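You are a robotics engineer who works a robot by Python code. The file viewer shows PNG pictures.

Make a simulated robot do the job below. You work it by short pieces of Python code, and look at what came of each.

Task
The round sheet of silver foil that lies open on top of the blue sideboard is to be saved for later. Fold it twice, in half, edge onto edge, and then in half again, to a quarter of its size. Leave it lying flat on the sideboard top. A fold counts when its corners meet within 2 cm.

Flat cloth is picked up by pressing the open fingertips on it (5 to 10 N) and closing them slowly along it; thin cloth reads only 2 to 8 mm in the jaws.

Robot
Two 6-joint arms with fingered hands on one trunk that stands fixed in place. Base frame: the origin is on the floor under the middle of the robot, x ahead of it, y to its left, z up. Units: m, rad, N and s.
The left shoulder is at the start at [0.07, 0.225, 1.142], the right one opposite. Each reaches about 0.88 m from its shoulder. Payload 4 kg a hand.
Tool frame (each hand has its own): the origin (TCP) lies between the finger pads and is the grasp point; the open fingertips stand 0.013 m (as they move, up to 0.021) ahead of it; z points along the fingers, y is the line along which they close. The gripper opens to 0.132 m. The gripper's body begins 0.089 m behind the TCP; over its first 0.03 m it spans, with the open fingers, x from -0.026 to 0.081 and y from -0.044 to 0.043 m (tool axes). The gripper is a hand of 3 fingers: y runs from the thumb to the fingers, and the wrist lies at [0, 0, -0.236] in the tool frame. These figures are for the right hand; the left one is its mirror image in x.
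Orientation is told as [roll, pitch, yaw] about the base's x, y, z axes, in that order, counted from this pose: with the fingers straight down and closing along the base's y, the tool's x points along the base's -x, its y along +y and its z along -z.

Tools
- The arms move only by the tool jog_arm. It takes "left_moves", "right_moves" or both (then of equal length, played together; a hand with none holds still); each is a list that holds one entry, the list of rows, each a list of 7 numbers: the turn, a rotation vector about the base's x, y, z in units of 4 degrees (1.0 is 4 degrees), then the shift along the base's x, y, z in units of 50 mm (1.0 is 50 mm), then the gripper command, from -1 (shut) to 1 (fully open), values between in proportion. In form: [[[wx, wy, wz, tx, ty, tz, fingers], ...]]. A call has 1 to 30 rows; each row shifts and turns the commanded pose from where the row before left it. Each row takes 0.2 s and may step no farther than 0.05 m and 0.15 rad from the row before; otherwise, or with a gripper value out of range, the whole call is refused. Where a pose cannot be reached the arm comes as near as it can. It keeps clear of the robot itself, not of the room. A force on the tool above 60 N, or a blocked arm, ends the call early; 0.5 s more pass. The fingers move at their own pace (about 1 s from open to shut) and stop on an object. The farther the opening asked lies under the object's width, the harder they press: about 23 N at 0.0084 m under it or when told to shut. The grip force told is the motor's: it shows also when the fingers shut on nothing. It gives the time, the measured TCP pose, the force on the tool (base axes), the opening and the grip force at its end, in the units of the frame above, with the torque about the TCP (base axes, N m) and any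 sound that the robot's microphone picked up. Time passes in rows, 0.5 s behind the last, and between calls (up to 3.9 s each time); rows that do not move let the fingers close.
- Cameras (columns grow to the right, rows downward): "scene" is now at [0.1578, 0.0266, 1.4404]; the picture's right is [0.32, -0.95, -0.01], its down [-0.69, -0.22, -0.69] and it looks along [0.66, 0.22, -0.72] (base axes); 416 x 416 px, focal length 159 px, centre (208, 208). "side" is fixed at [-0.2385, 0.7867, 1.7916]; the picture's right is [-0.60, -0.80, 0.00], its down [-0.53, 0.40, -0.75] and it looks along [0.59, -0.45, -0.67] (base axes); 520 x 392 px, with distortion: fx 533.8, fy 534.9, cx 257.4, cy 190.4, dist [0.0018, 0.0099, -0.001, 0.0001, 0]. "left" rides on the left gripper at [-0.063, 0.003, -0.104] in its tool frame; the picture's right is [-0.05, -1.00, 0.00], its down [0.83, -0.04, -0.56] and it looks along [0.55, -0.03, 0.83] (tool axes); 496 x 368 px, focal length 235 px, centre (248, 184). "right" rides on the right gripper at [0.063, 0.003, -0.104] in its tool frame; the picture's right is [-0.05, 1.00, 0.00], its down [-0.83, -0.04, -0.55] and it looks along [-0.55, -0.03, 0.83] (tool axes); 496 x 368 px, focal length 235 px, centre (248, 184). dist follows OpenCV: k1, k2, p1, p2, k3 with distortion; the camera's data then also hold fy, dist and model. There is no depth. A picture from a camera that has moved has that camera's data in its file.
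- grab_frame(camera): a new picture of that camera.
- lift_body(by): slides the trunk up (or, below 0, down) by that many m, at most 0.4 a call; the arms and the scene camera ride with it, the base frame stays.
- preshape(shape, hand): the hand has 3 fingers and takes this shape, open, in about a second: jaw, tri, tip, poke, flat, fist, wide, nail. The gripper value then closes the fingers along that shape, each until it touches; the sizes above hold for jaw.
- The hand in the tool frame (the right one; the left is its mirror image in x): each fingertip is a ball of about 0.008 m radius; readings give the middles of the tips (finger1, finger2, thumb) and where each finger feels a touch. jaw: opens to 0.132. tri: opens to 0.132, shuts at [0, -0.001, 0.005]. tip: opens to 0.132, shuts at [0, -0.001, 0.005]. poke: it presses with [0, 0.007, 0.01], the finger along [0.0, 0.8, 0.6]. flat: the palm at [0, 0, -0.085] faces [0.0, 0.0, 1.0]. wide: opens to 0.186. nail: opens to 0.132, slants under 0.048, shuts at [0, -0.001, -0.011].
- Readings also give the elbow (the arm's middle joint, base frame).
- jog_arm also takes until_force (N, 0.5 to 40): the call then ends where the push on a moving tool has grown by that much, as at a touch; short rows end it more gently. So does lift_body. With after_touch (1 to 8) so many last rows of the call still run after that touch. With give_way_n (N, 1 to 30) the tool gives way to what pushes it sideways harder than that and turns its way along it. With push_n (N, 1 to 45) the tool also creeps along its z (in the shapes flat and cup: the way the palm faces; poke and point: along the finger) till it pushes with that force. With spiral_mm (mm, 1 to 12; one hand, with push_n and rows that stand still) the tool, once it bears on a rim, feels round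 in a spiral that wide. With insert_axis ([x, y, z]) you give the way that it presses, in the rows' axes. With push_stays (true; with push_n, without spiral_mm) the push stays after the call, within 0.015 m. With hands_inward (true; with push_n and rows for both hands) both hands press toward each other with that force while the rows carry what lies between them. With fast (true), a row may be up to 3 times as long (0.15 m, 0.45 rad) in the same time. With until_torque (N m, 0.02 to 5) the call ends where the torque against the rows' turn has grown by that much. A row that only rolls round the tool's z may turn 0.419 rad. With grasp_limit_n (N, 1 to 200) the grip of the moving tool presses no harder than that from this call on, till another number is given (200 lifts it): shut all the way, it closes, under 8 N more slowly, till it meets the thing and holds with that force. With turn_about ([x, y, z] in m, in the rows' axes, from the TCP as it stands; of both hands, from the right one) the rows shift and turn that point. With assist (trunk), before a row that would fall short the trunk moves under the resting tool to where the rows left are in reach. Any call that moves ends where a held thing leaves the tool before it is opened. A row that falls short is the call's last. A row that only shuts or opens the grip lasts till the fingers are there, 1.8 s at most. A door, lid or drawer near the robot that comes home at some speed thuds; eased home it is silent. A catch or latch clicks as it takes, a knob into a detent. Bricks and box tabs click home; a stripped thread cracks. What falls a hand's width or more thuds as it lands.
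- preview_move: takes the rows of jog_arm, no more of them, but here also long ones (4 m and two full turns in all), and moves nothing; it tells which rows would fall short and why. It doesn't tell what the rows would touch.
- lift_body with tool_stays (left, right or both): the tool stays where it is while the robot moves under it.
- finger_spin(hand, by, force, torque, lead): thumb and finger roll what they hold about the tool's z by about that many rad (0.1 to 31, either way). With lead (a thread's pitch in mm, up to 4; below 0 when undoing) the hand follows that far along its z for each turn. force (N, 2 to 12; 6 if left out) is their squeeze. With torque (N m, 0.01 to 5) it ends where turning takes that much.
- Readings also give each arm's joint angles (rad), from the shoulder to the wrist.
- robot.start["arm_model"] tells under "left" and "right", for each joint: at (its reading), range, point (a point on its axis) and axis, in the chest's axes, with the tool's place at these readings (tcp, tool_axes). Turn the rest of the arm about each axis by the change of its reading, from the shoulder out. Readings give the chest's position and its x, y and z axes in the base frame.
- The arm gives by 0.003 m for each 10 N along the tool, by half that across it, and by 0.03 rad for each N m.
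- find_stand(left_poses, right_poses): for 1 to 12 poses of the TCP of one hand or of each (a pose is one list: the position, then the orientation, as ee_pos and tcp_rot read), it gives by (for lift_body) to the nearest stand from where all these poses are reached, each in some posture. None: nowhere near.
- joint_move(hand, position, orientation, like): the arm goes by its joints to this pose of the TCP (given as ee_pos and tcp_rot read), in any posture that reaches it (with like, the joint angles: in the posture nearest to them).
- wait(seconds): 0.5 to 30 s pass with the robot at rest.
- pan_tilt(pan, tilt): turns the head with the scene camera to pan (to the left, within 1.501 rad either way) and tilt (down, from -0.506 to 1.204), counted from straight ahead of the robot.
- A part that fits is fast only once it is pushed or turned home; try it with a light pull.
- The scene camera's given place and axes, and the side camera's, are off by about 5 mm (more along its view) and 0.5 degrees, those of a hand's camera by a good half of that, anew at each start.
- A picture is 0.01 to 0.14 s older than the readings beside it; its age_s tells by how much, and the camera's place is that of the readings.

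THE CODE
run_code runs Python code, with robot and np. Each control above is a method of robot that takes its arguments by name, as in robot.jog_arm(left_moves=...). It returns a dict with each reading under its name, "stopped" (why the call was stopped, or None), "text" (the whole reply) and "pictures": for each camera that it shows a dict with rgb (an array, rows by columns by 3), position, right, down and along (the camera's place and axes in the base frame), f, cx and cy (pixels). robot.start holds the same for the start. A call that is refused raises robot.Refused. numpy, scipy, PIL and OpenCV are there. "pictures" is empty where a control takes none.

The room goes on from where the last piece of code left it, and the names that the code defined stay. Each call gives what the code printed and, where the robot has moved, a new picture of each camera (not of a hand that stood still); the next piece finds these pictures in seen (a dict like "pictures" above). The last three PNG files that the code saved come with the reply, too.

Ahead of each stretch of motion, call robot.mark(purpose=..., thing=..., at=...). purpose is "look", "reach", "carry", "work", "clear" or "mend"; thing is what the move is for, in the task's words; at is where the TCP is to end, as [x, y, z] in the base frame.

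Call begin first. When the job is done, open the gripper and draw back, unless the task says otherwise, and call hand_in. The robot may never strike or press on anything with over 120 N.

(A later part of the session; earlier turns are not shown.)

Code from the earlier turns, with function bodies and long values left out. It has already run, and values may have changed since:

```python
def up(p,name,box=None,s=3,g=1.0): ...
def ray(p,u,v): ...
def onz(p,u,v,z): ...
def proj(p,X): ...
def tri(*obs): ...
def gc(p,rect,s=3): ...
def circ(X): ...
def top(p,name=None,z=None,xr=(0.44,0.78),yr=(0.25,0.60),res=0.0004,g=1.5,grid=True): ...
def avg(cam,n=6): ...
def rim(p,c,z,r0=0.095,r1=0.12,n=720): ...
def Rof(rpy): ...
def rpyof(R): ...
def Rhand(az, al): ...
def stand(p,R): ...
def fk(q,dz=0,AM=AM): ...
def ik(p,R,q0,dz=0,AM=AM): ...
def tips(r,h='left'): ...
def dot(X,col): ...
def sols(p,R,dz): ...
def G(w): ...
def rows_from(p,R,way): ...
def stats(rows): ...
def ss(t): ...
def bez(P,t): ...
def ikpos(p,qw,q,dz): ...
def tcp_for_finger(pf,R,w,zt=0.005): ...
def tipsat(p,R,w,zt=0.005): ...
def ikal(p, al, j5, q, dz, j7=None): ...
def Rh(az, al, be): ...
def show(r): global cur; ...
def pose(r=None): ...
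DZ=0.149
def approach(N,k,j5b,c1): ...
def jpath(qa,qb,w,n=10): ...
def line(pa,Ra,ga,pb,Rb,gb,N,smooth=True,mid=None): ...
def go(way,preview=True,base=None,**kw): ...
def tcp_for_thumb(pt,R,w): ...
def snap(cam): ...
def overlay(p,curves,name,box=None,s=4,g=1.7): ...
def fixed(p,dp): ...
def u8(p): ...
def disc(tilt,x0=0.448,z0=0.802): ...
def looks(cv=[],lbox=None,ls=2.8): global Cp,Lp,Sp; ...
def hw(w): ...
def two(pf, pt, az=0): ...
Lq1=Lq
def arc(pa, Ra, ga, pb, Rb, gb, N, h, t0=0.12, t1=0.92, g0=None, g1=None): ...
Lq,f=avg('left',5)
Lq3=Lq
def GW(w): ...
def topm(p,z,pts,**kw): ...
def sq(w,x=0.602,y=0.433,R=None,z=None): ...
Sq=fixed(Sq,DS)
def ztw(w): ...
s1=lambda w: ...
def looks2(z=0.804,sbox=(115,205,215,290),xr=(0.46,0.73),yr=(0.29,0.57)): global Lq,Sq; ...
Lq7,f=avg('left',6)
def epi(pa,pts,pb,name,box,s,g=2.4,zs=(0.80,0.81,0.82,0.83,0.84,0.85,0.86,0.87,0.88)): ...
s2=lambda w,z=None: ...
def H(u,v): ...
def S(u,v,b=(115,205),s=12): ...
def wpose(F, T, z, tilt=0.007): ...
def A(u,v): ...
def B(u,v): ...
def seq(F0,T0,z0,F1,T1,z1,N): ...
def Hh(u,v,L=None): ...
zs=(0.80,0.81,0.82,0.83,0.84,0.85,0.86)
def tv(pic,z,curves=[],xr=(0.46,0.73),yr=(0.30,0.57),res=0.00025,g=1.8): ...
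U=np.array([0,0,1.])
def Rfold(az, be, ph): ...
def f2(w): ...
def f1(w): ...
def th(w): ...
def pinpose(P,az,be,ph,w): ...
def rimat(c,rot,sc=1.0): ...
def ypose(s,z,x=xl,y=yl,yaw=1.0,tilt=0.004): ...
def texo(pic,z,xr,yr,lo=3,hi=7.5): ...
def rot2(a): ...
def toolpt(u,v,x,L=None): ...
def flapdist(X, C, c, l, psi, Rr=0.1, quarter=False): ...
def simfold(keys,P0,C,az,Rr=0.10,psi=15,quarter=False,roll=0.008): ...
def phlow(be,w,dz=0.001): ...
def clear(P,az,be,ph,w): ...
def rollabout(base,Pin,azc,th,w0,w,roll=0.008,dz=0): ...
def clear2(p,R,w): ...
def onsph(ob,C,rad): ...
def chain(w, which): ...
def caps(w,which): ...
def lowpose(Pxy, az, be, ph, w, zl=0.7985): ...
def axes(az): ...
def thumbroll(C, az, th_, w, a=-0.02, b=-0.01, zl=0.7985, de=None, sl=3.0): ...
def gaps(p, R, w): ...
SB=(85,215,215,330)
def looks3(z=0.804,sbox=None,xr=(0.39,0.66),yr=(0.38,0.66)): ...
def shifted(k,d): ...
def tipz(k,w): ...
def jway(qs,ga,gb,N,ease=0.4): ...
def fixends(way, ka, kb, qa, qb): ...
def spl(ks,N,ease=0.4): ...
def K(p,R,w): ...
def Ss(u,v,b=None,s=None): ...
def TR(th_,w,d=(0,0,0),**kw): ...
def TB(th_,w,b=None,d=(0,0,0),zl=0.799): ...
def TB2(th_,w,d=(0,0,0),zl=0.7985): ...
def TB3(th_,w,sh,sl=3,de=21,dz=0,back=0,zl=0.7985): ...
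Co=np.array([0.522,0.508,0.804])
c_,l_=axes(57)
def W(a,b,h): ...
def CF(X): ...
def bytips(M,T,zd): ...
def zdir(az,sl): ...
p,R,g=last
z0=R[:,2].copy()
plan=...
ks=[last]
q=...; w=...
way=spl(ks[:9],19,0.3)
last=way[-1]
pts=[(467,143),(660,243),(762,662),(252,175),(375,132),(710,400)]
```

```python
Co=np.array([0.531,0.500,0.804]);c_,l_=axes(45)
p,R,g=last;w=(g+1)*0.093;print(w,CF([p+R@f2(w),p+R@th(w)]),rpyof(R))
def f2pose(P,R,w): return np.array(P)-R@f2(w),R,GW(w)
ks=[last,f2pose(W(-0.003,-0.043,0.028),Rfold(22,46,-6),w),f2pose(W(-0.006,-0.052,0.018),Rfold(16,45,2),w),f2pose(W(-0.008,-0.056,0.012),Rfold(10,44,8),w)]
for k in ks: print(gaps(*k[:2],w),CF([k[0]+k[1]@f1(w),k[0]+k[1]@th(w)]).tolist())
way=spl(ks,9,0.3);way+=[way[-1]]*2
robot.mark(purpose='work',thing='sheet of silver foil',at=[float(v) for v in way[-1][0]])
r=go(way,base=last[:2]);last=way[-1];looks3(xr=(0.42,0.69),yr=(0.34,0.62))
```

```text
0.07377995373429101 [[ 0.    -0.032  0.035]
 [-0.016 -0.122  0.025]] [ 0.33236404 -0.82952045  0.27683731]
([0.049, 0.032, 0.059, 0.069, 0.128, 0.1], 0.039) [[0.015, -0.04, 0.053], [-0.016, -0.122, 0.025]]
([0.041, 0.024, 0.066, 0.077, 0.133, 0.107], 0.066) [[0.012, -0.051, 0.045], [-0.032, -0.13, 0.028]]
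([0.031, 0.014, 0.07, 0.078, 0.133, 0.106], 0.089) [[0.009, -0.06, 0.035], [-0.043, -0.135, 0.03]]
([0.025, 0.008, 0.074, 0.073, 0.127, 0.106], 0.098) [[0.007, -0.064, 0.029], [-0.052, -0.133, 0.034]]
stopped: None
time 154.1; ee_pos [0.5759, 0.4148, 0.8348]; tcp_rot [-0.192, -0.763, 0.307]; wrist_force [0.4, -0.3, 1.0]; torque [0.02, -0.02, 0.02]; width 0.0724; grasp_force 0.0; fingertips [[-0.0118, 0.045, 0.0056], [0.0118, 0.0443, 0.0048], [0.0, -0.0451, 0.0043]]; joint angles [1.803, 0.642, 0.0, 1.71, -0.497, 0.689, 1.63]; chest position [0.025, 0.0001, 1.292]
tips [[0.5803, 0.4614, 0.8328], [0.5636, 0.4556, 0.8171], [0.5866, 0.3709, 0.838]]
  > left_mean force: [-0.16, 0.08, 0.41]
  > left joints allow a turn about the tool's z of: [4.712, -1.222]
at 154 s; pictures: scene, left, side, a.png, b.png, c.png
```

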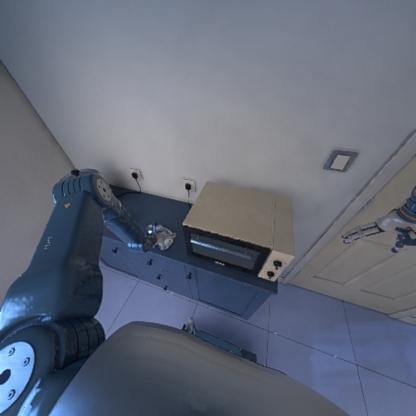

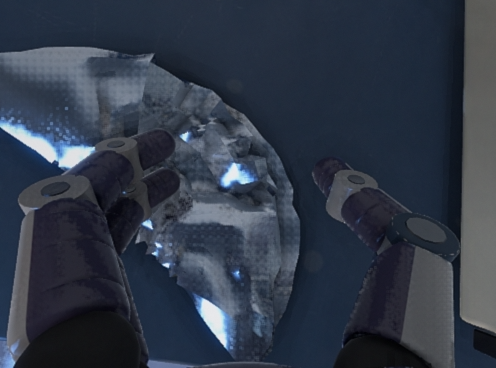

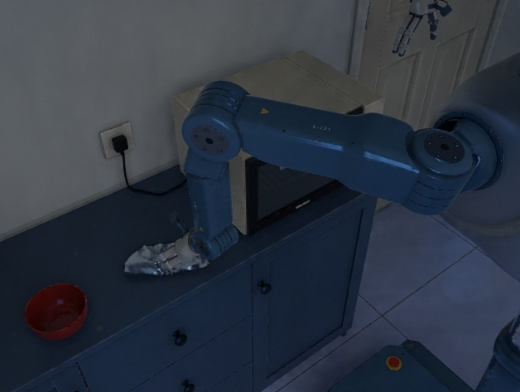

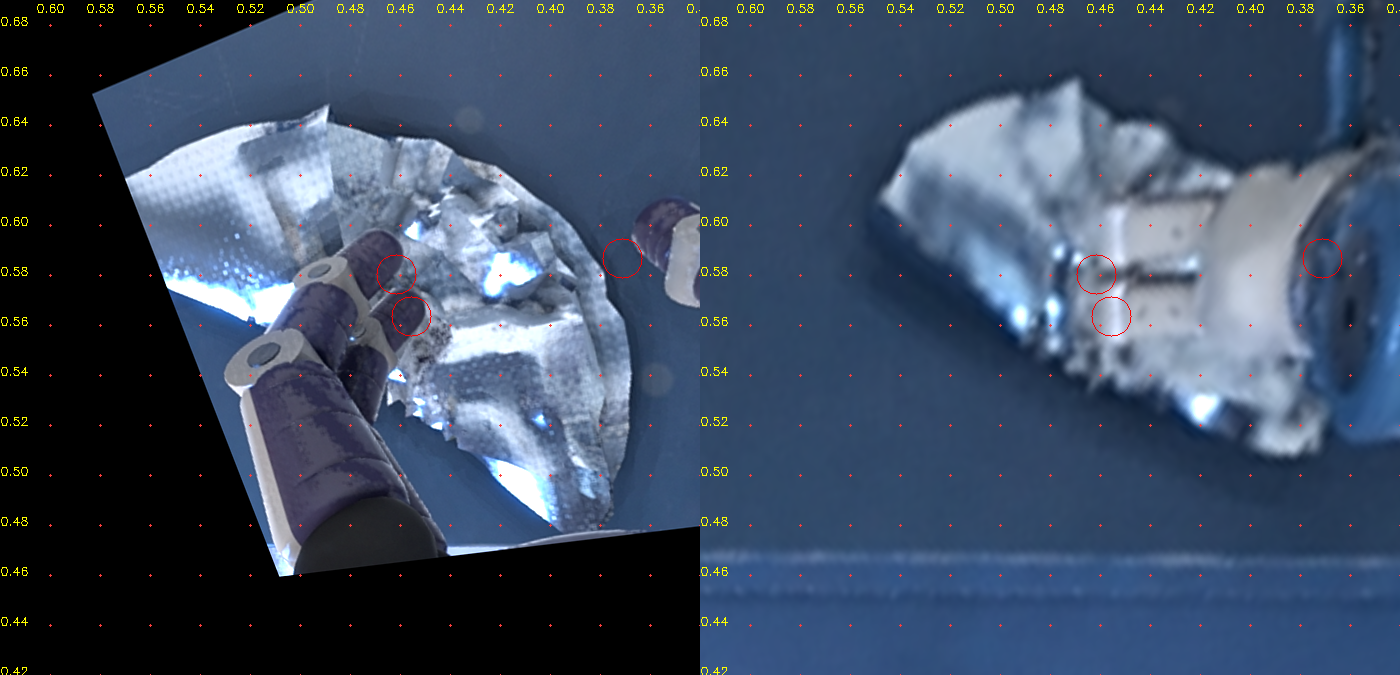

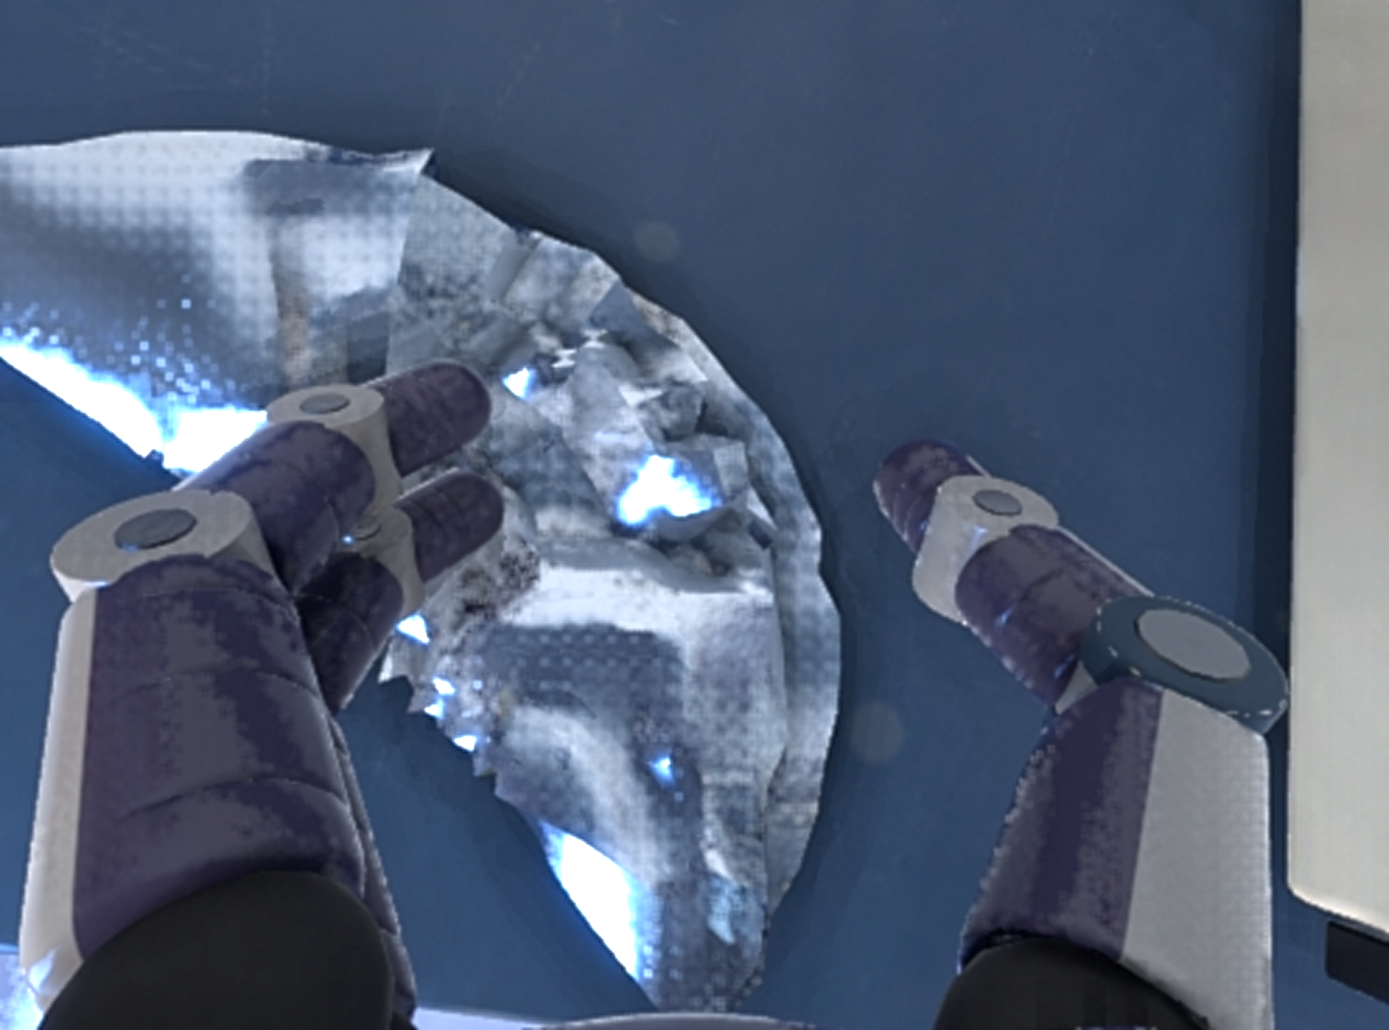

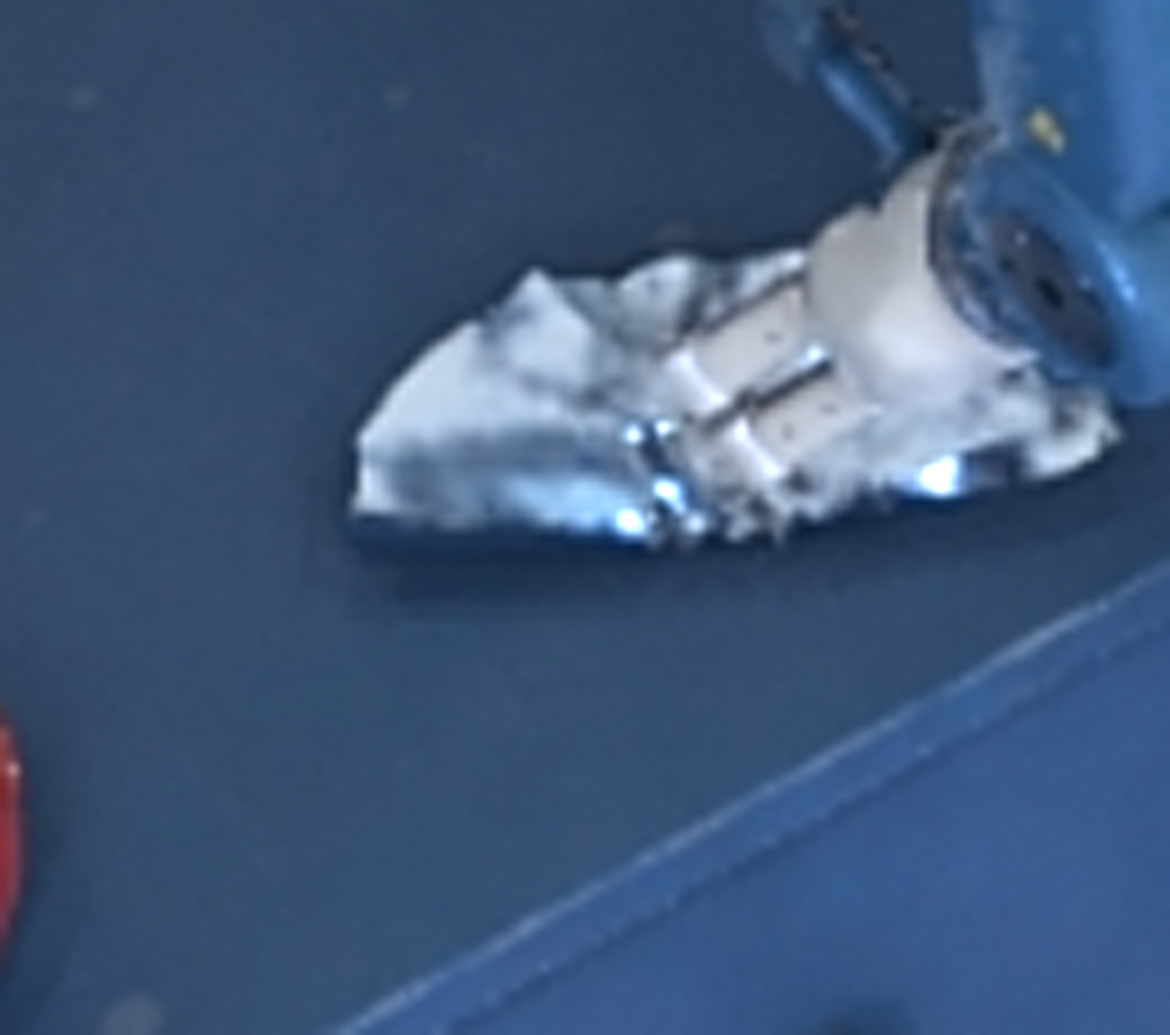

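```python
import inspect
print(SB); looks3(xr=(0.44,0.71),yr=(0.33,0.60)); show(cur); print(last[0], rpyof(last[1]), last[2])
```

```text
(85, 215, 215, 330)
stopped: None
time 154.1; ee_pos [0.5759, 0.4148, 0.8348]; tcp_rot [-0.192, -0.763, 0.307]; wrist_force [0.4, -0.3, 1.0]; torque [0.02, -0.02, 0.02]; width 0.0724; grasp_force 0.0; fingertips [[-0.0118, 0.045, 0.0056], [0.0118, 0.0443, 0.0048], [0.0, -0.0451, 0.0043]]; joint angles [1.803, 0.642, 0.0, 1.71, -0.497, 0.689, 1.63]; chest position [0.025, 0.0001, 1.292]
tips [[0.5803, 0.4614, 0.8328], [0.5636, 0.4556, 0.8171], [0.5866, 0.3709, 0.838]]
  > left_mean force: [-0.16, 0.08, 0.41]
  > left joints allow a turn about the tool's z of: [4.712, -1.222]
[0.57708579 0.41397748 0.8342793 ] [-0.19294428 -0.75858898  0.30813028] -0.2066671641474085
at 154 s; pictures: a.png, b.png, c.png
```

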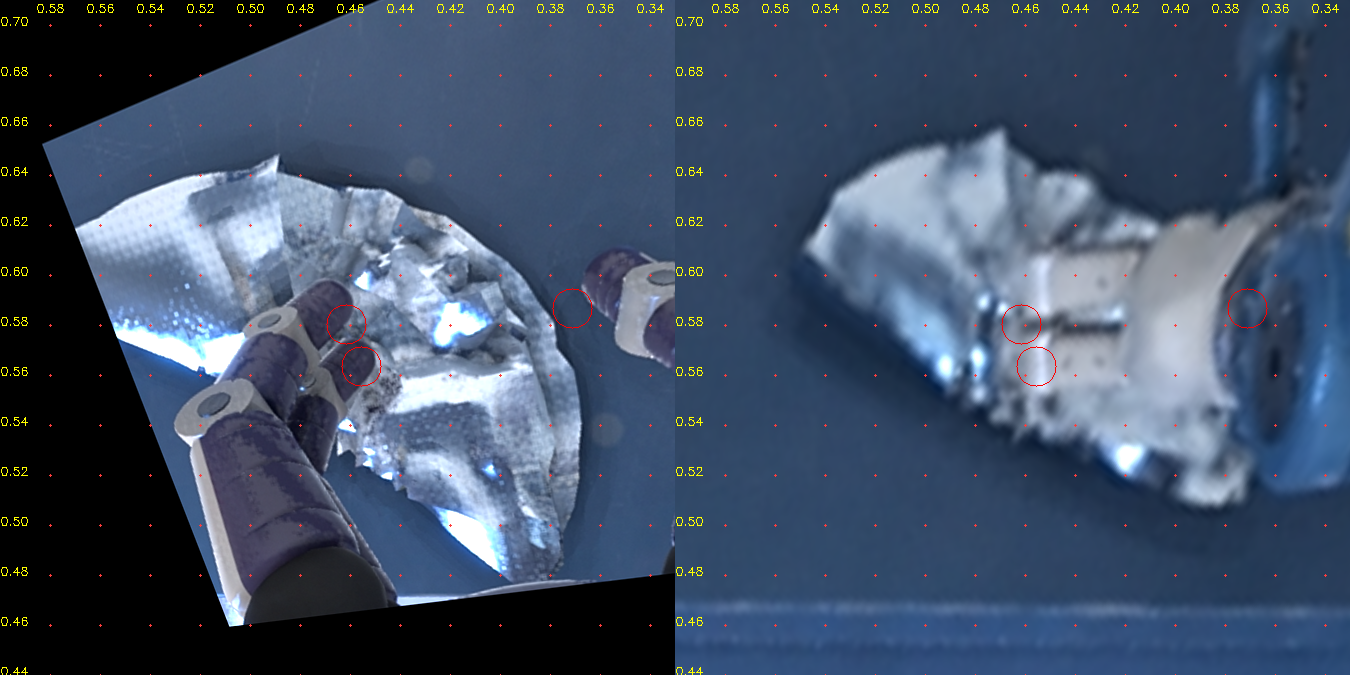

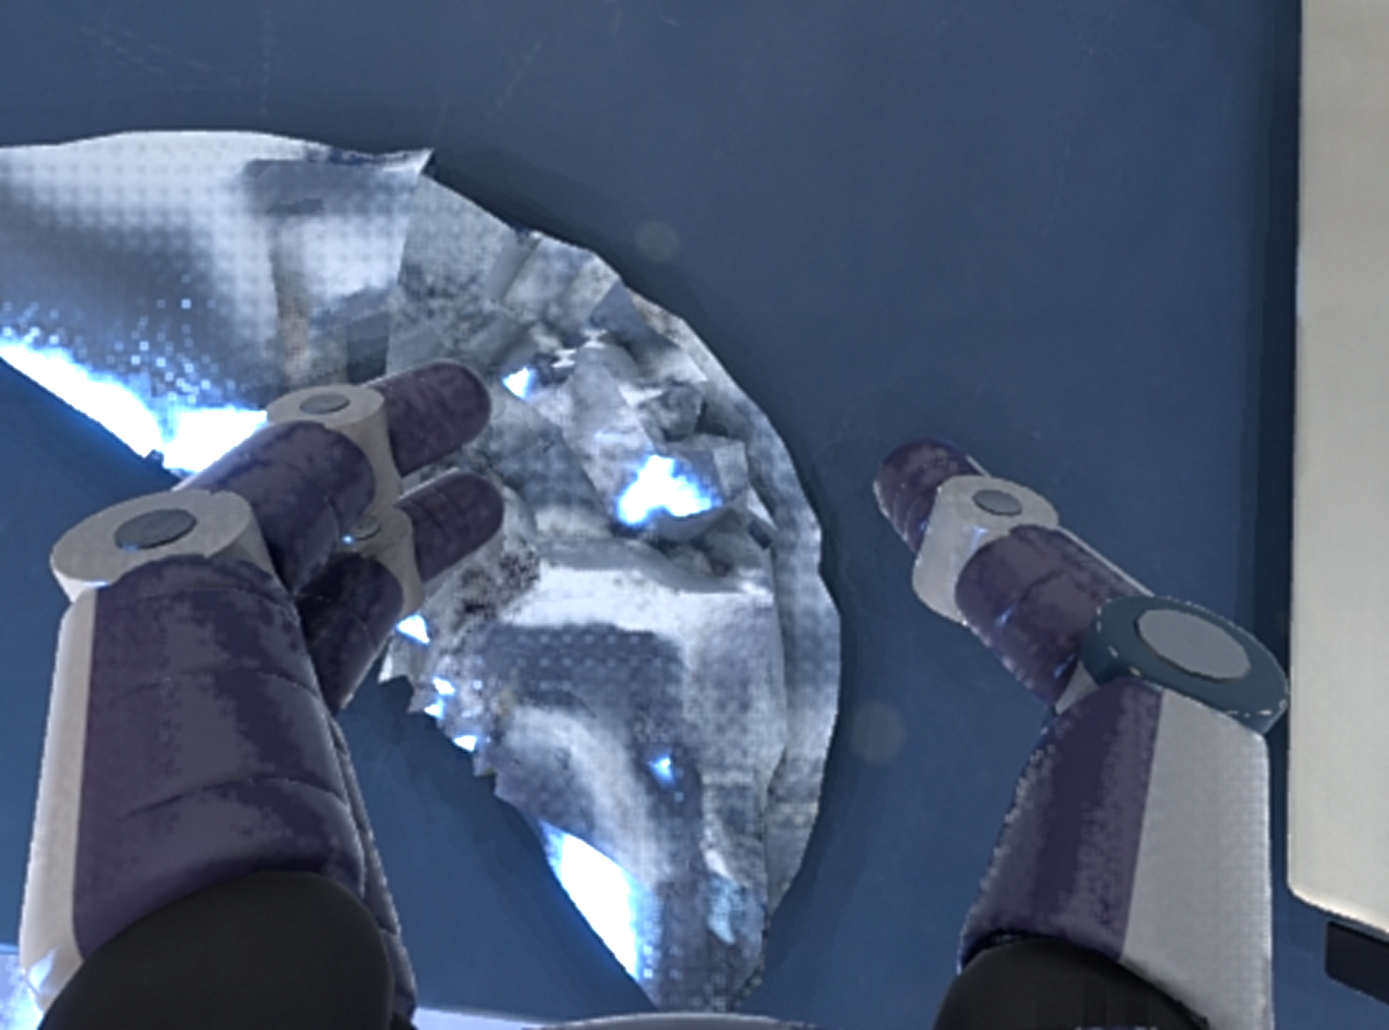

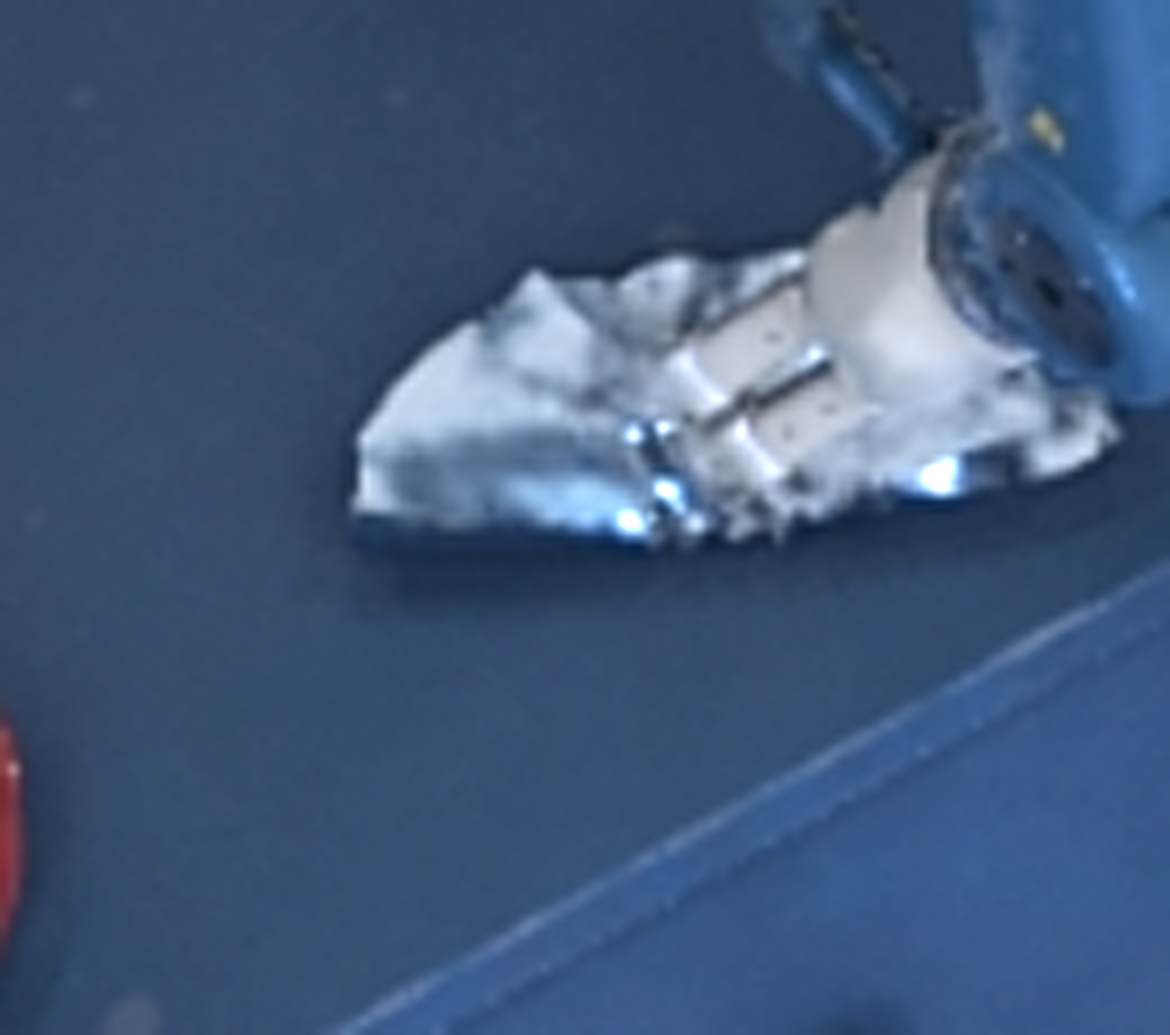

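```python
for nm,a,b in [('163',(431,150),(535,270)),('peak',(590,250),(680,255)),('peak2',(535,233),(640,265)),('rim130',(200,130),(440,345)),('crease c',(383,680),(735,535)),('crease c2',(412,712),(778,540))]:
    X,e=tri(Hh(*a),Ss(*b));print(nm,X.round(4),np.round(e,4))
for nm,a in [('notch',(822,572)),('low1',(838,640)),('low2',(800,880)),('low3',(770,420)),('low4',(680,320)),('low5',(820,530))]:
    print(nm,onz(*Hh(*a),0.805).round(4))
for nm,a in [('228',(772,540)),('u1',(785,750)),('u2',(745,445)),('u3',(700,370)),('u4',(622,285)),('near',(760,980))]:
    print(nm,onz(*Hh(*a),0.815).round(4),onz(*Hh(*a),0.83).round(4))
for nm,a in [('farbot',(352,510)),('fartop',(358,440)),('near',(1118,435)),('nearb',(1040,478))]:
    print(nm,[onz(*Ss(*a),z).round(3).tolist() for z in (0.805,0.82,0.835,0.85)])
Sc,_=avg('scene',5)
print(Sc['position'],proj(Sc,np.array([[0.56,0.46,0.81]])))
u,v=proj(Sc,np.array([[0.56,0.46,0.81]]))[0]
up(Sc,'d.png',box=(int(u)-45,int(v)-45,int(u)+45,int(v)+45),s=10,g=1.6)
```

```text
163 [0.6307 0.4782 0.8318] [0.0018 0.0018]
peak [0.6184 0.4436 0.8286] [0.0011 0.0011]
peak2 [0.6182 0.4547 0.8312] [0.0001 0.0001]
rim130 [0.6172 0.5127 0.8375] [0.0017 0.0017]
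crease c [0.5329 0.4688 0.8109] [0.0071 0.0071]
crease c2 [0.5271 0.4611 0.8095] [0.0058 0.0058]
notch [0.5711 0.3769 0.805 ]
low1 [0.5566 0.3705 0.805 ]
low2 [0.5052 0.3703 0.805 ]
low3 [0.6041 0.3961 0.805 ]
low4 [0.6228 0.4225 0.805 ]
low5 [0.5808 0.3791 0.805 ]
228 [0.5736 0.3927 0.815 ] [0.5705 0.3967 0.83  ]
u1 [0.5316 0.3819 0.815 ] [0.5331 0.387  0.83  ]
u2 [0.5929 0.4027 0.815 ] [0.5877 0.4055 0.83  ]
u3 [0.6072 0.416  0.815 ] [0.6004 0.4174 0.83  ]
u4 [0.6218 0.4372 0.815 ] [0.6134 0.4362 0.83  ]
near [0.4893 0.379  0.815 ] [0.4955 0.3845 0.83  ]
farbot [[0.61, 0.549, 0.805], [0.598, 0.552, 0.82], [0.585, 0.556, 0.835], [0.572, 0.56, 0.85]]
fartop [[0.631, 0.536, 0.805], [0.618, 0.54, 0.82], [0.605, 0.544, 0.835], [0.592, 0.548, 0.85]]
near [[0.51, 0.374, 0.805], [0.499, 0.38, 0.82], [0.487, 0.386, 0.835], [0.476, 0.393, 0.85]]
nearb [[0.51, 0.398, 0.805], [0.499, 0.404, 0.82], [0.487, 0.41, 0.835], [0.476, 0.416, 0.85]]
[0.1601 0.0263 1.5902] [[159.67626329 237.18686468]]
at 154 s; pictures: d.png
```

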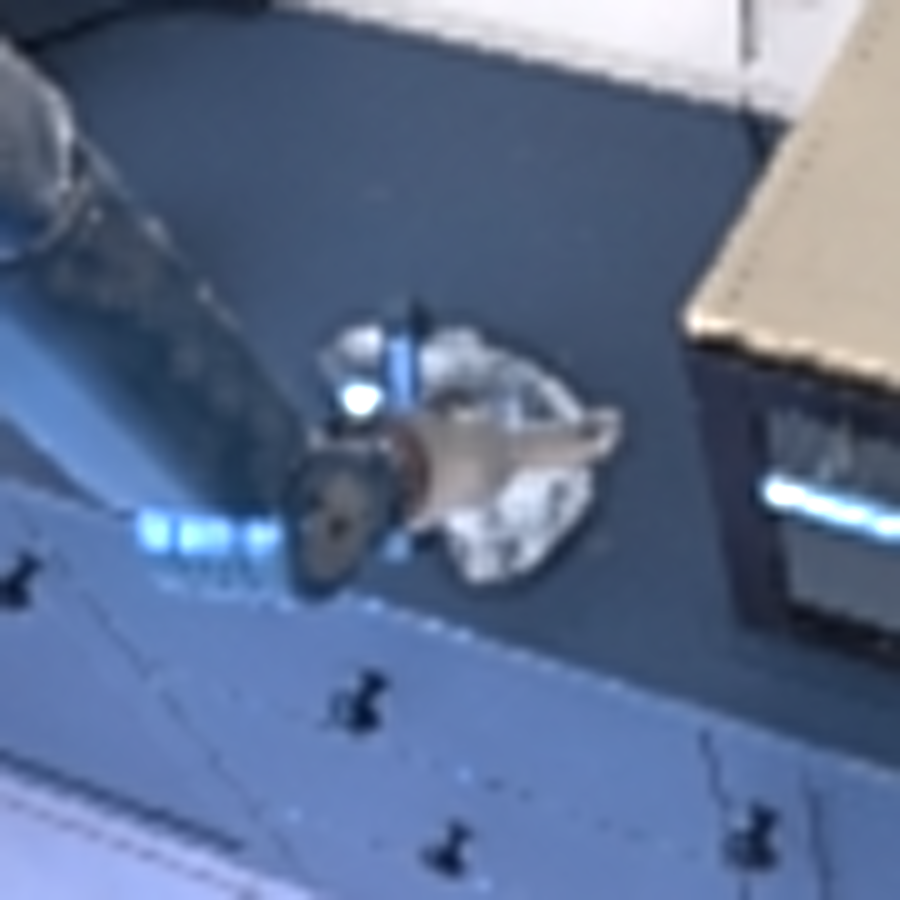

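```python
pics=[k for k,v in globals().items() if isinstance(v,dict) and 'rgb' in v]
print(pics)
for k in pics:
    v=globals()[k]
    print(k,np.asarray(v['rgb']).shape,np.round(v['position'],3),end=' | ')
L8,_=avg('left',10)
up(L8,'a.png',box=(120,150,320,368),s=6,g=1.5)
up(L8,'b.png',box=(0,30,200,200),s=6,g=1.4)
```

```text
['sd', 'sc', 'lf', 'L0', 'S0', 'C0', 'L1', 'L2', 'Lp', 'Sp', 'Cp', 'Lq', 'Sq', 'Lprev', 'Lq1', 'Lq2', 'Lq3', 'Lq4', 'Lq5', 'Cq', 'Lq6', 'Lq7', 'Sq7', 'Cq7', 'Lold', 'p_', 'Sc']
sd (392, 520, 3) [-0.238  0.787  1.792] | sc (416, 416, 3) [0.158 0.027 1.44 ] | lf (368, 496, 3) [0.69  0.425 1.086] | L0 (368, 496, 3) [0.69  0.425 1.086] | S0 (392, 520, 3) [-0.238  0.787  1.792] | C0 (416, 416, 3) [0.158 0.027 1.44 ] | L1 (368, 496, 3) [0.673 0.438 1.021] | L2 (368, 496, 3) [0.633 0.426 0.948] | Lp (368, 496, 3) [0.663 0.435 0.918] | Sp (392, 520, 3) [-0.231  0.79   1.792] | Cp (416, 416, 3) [0.16  0.026 1.59 ] | Lq (368, 496, 3) [0.545 0.428 0.951] | Sq (392, 520, 3) [-0.231  0.79   1.792] | Lprev (368, 496, 3) [0.424 0.345 0.97 ] | Lq1 (368, 496, 3) [0.551 0.359 0.92 ] | Lq2 (368, 496, 3) [0.62  0.424 1.006] | Lq3 (368, 496, 3) [0.676 0.436 1.002] | Lq4 (368, 496, 3) [0.663 0.434 0.922] | Lq5 (368, 496, 3) [0.663 0.435 0.918] | Cq (416, 416, 3) [0.16  0.026 1.59 ] | Lq6 (368, 496, 3) [0.684 0.44  0.916] | Lq7 (368, 496, 3) [0.685 0.438 0.918] | Sq7 (392, 520, 3) [-0.231  0.79   1.792] | Cq7 (416, 416, 3) [0.16  0.026 1.59 ] | Lold (368, 496, 3) [0.636 0.427 0.916] | p_ (368, 496, 3) [0.551 0.359 0.92 ] | Sc (416, 416, 3) [0.16  0.026 1.59 ] |
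at 154 s; pictures: a.png, b.png
```

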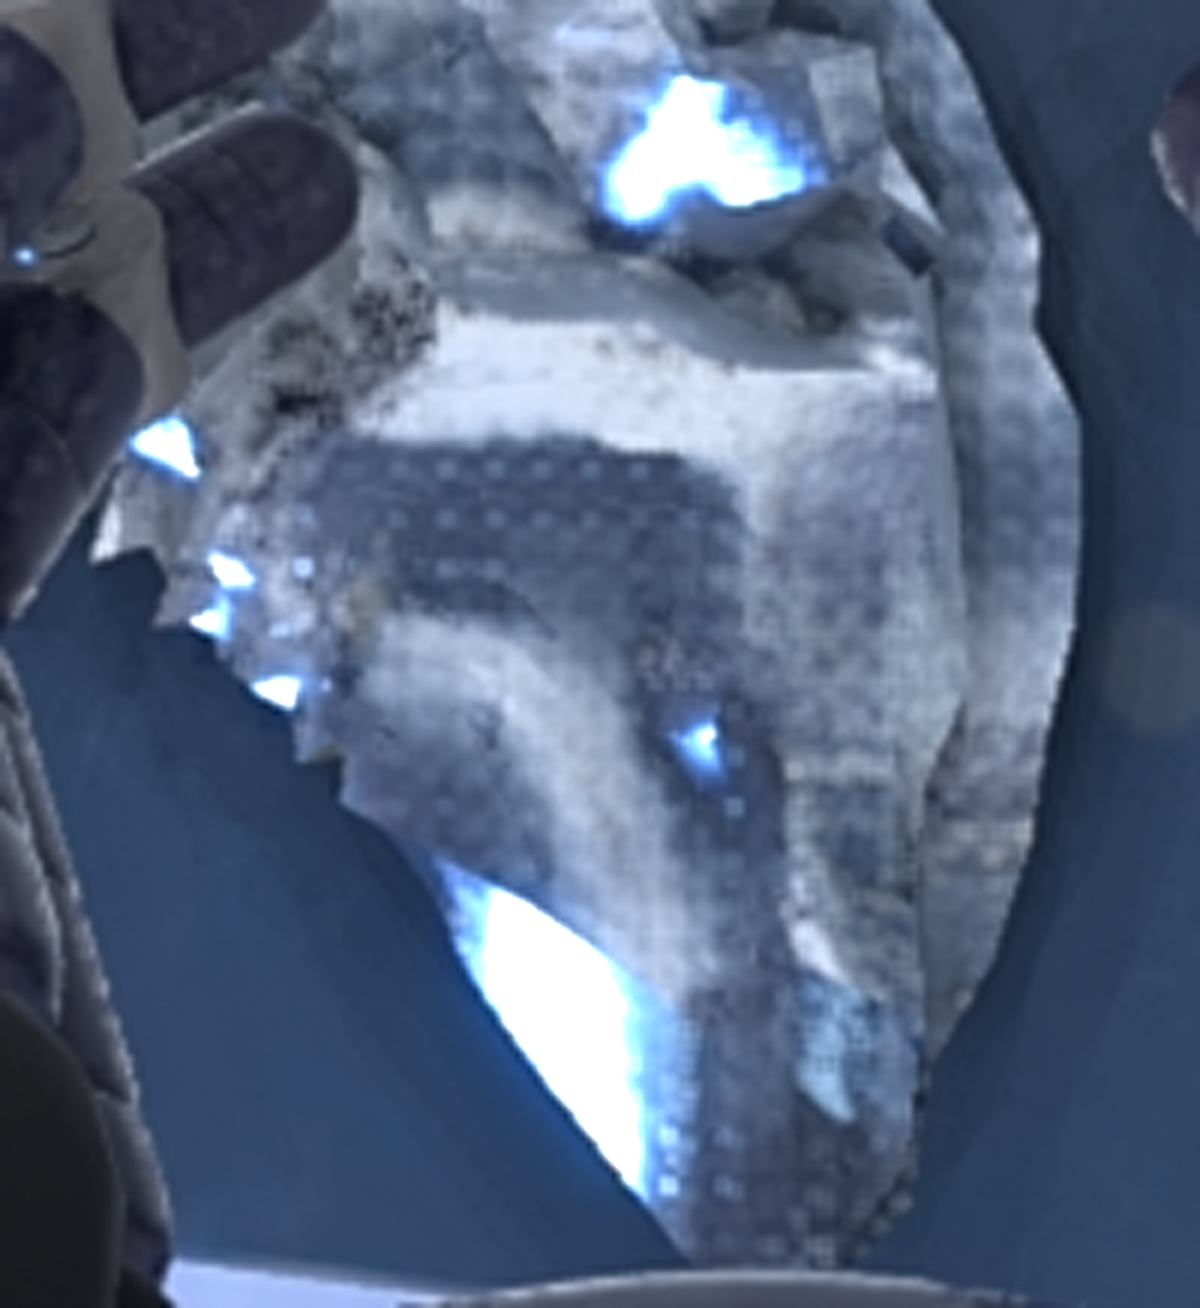

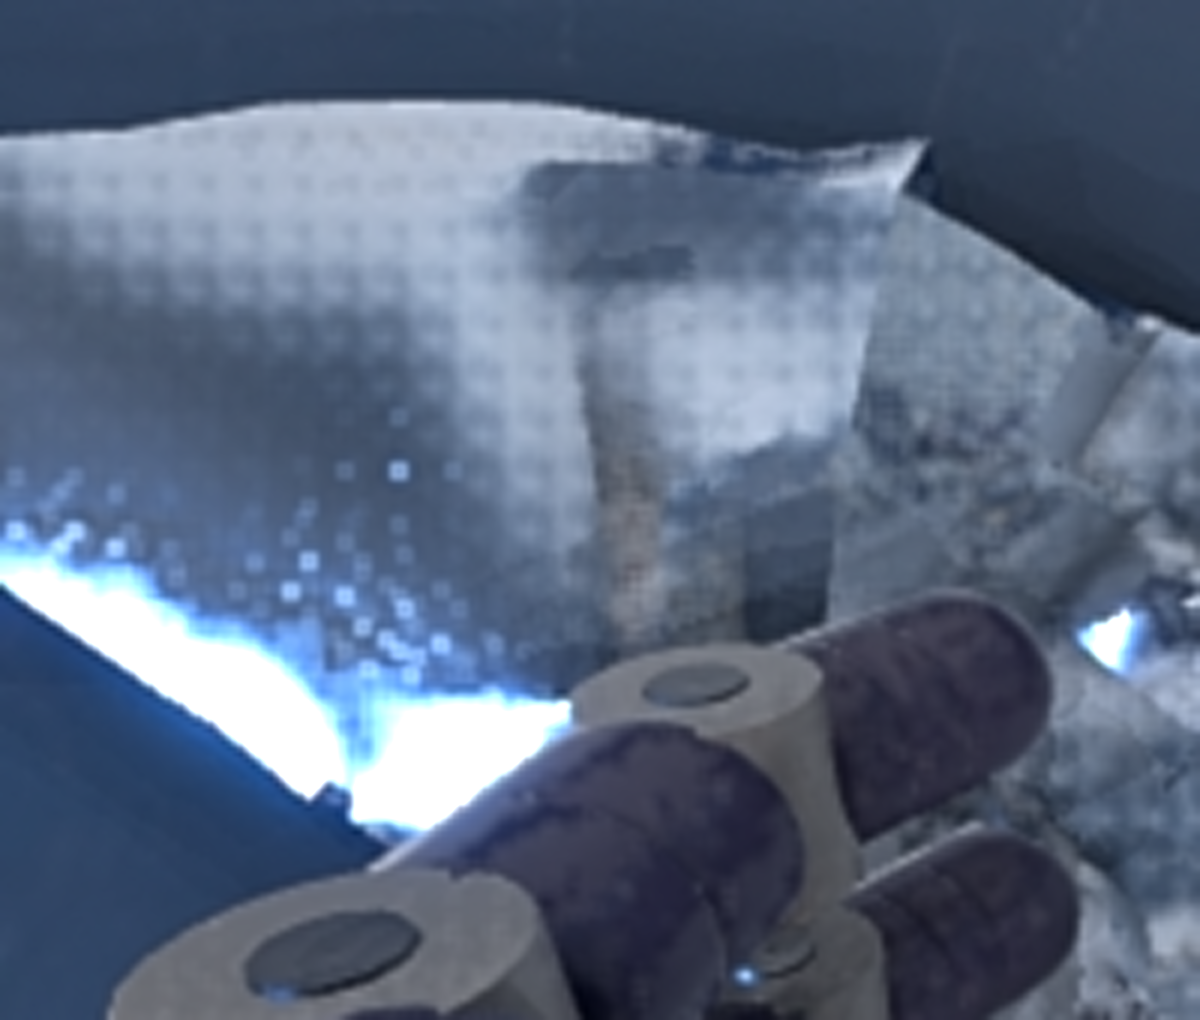

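```python
up(Lq7,'a.png',s=2.8,g=1.5);up(Lq3,'b.png',box=(120,40,400,300),s=4.5,g=1.5);up(Lq1,'c.png',s=2.8,g=1.5)
```

```text
at 154 s; pictures: a.png, b.png, c.png
```

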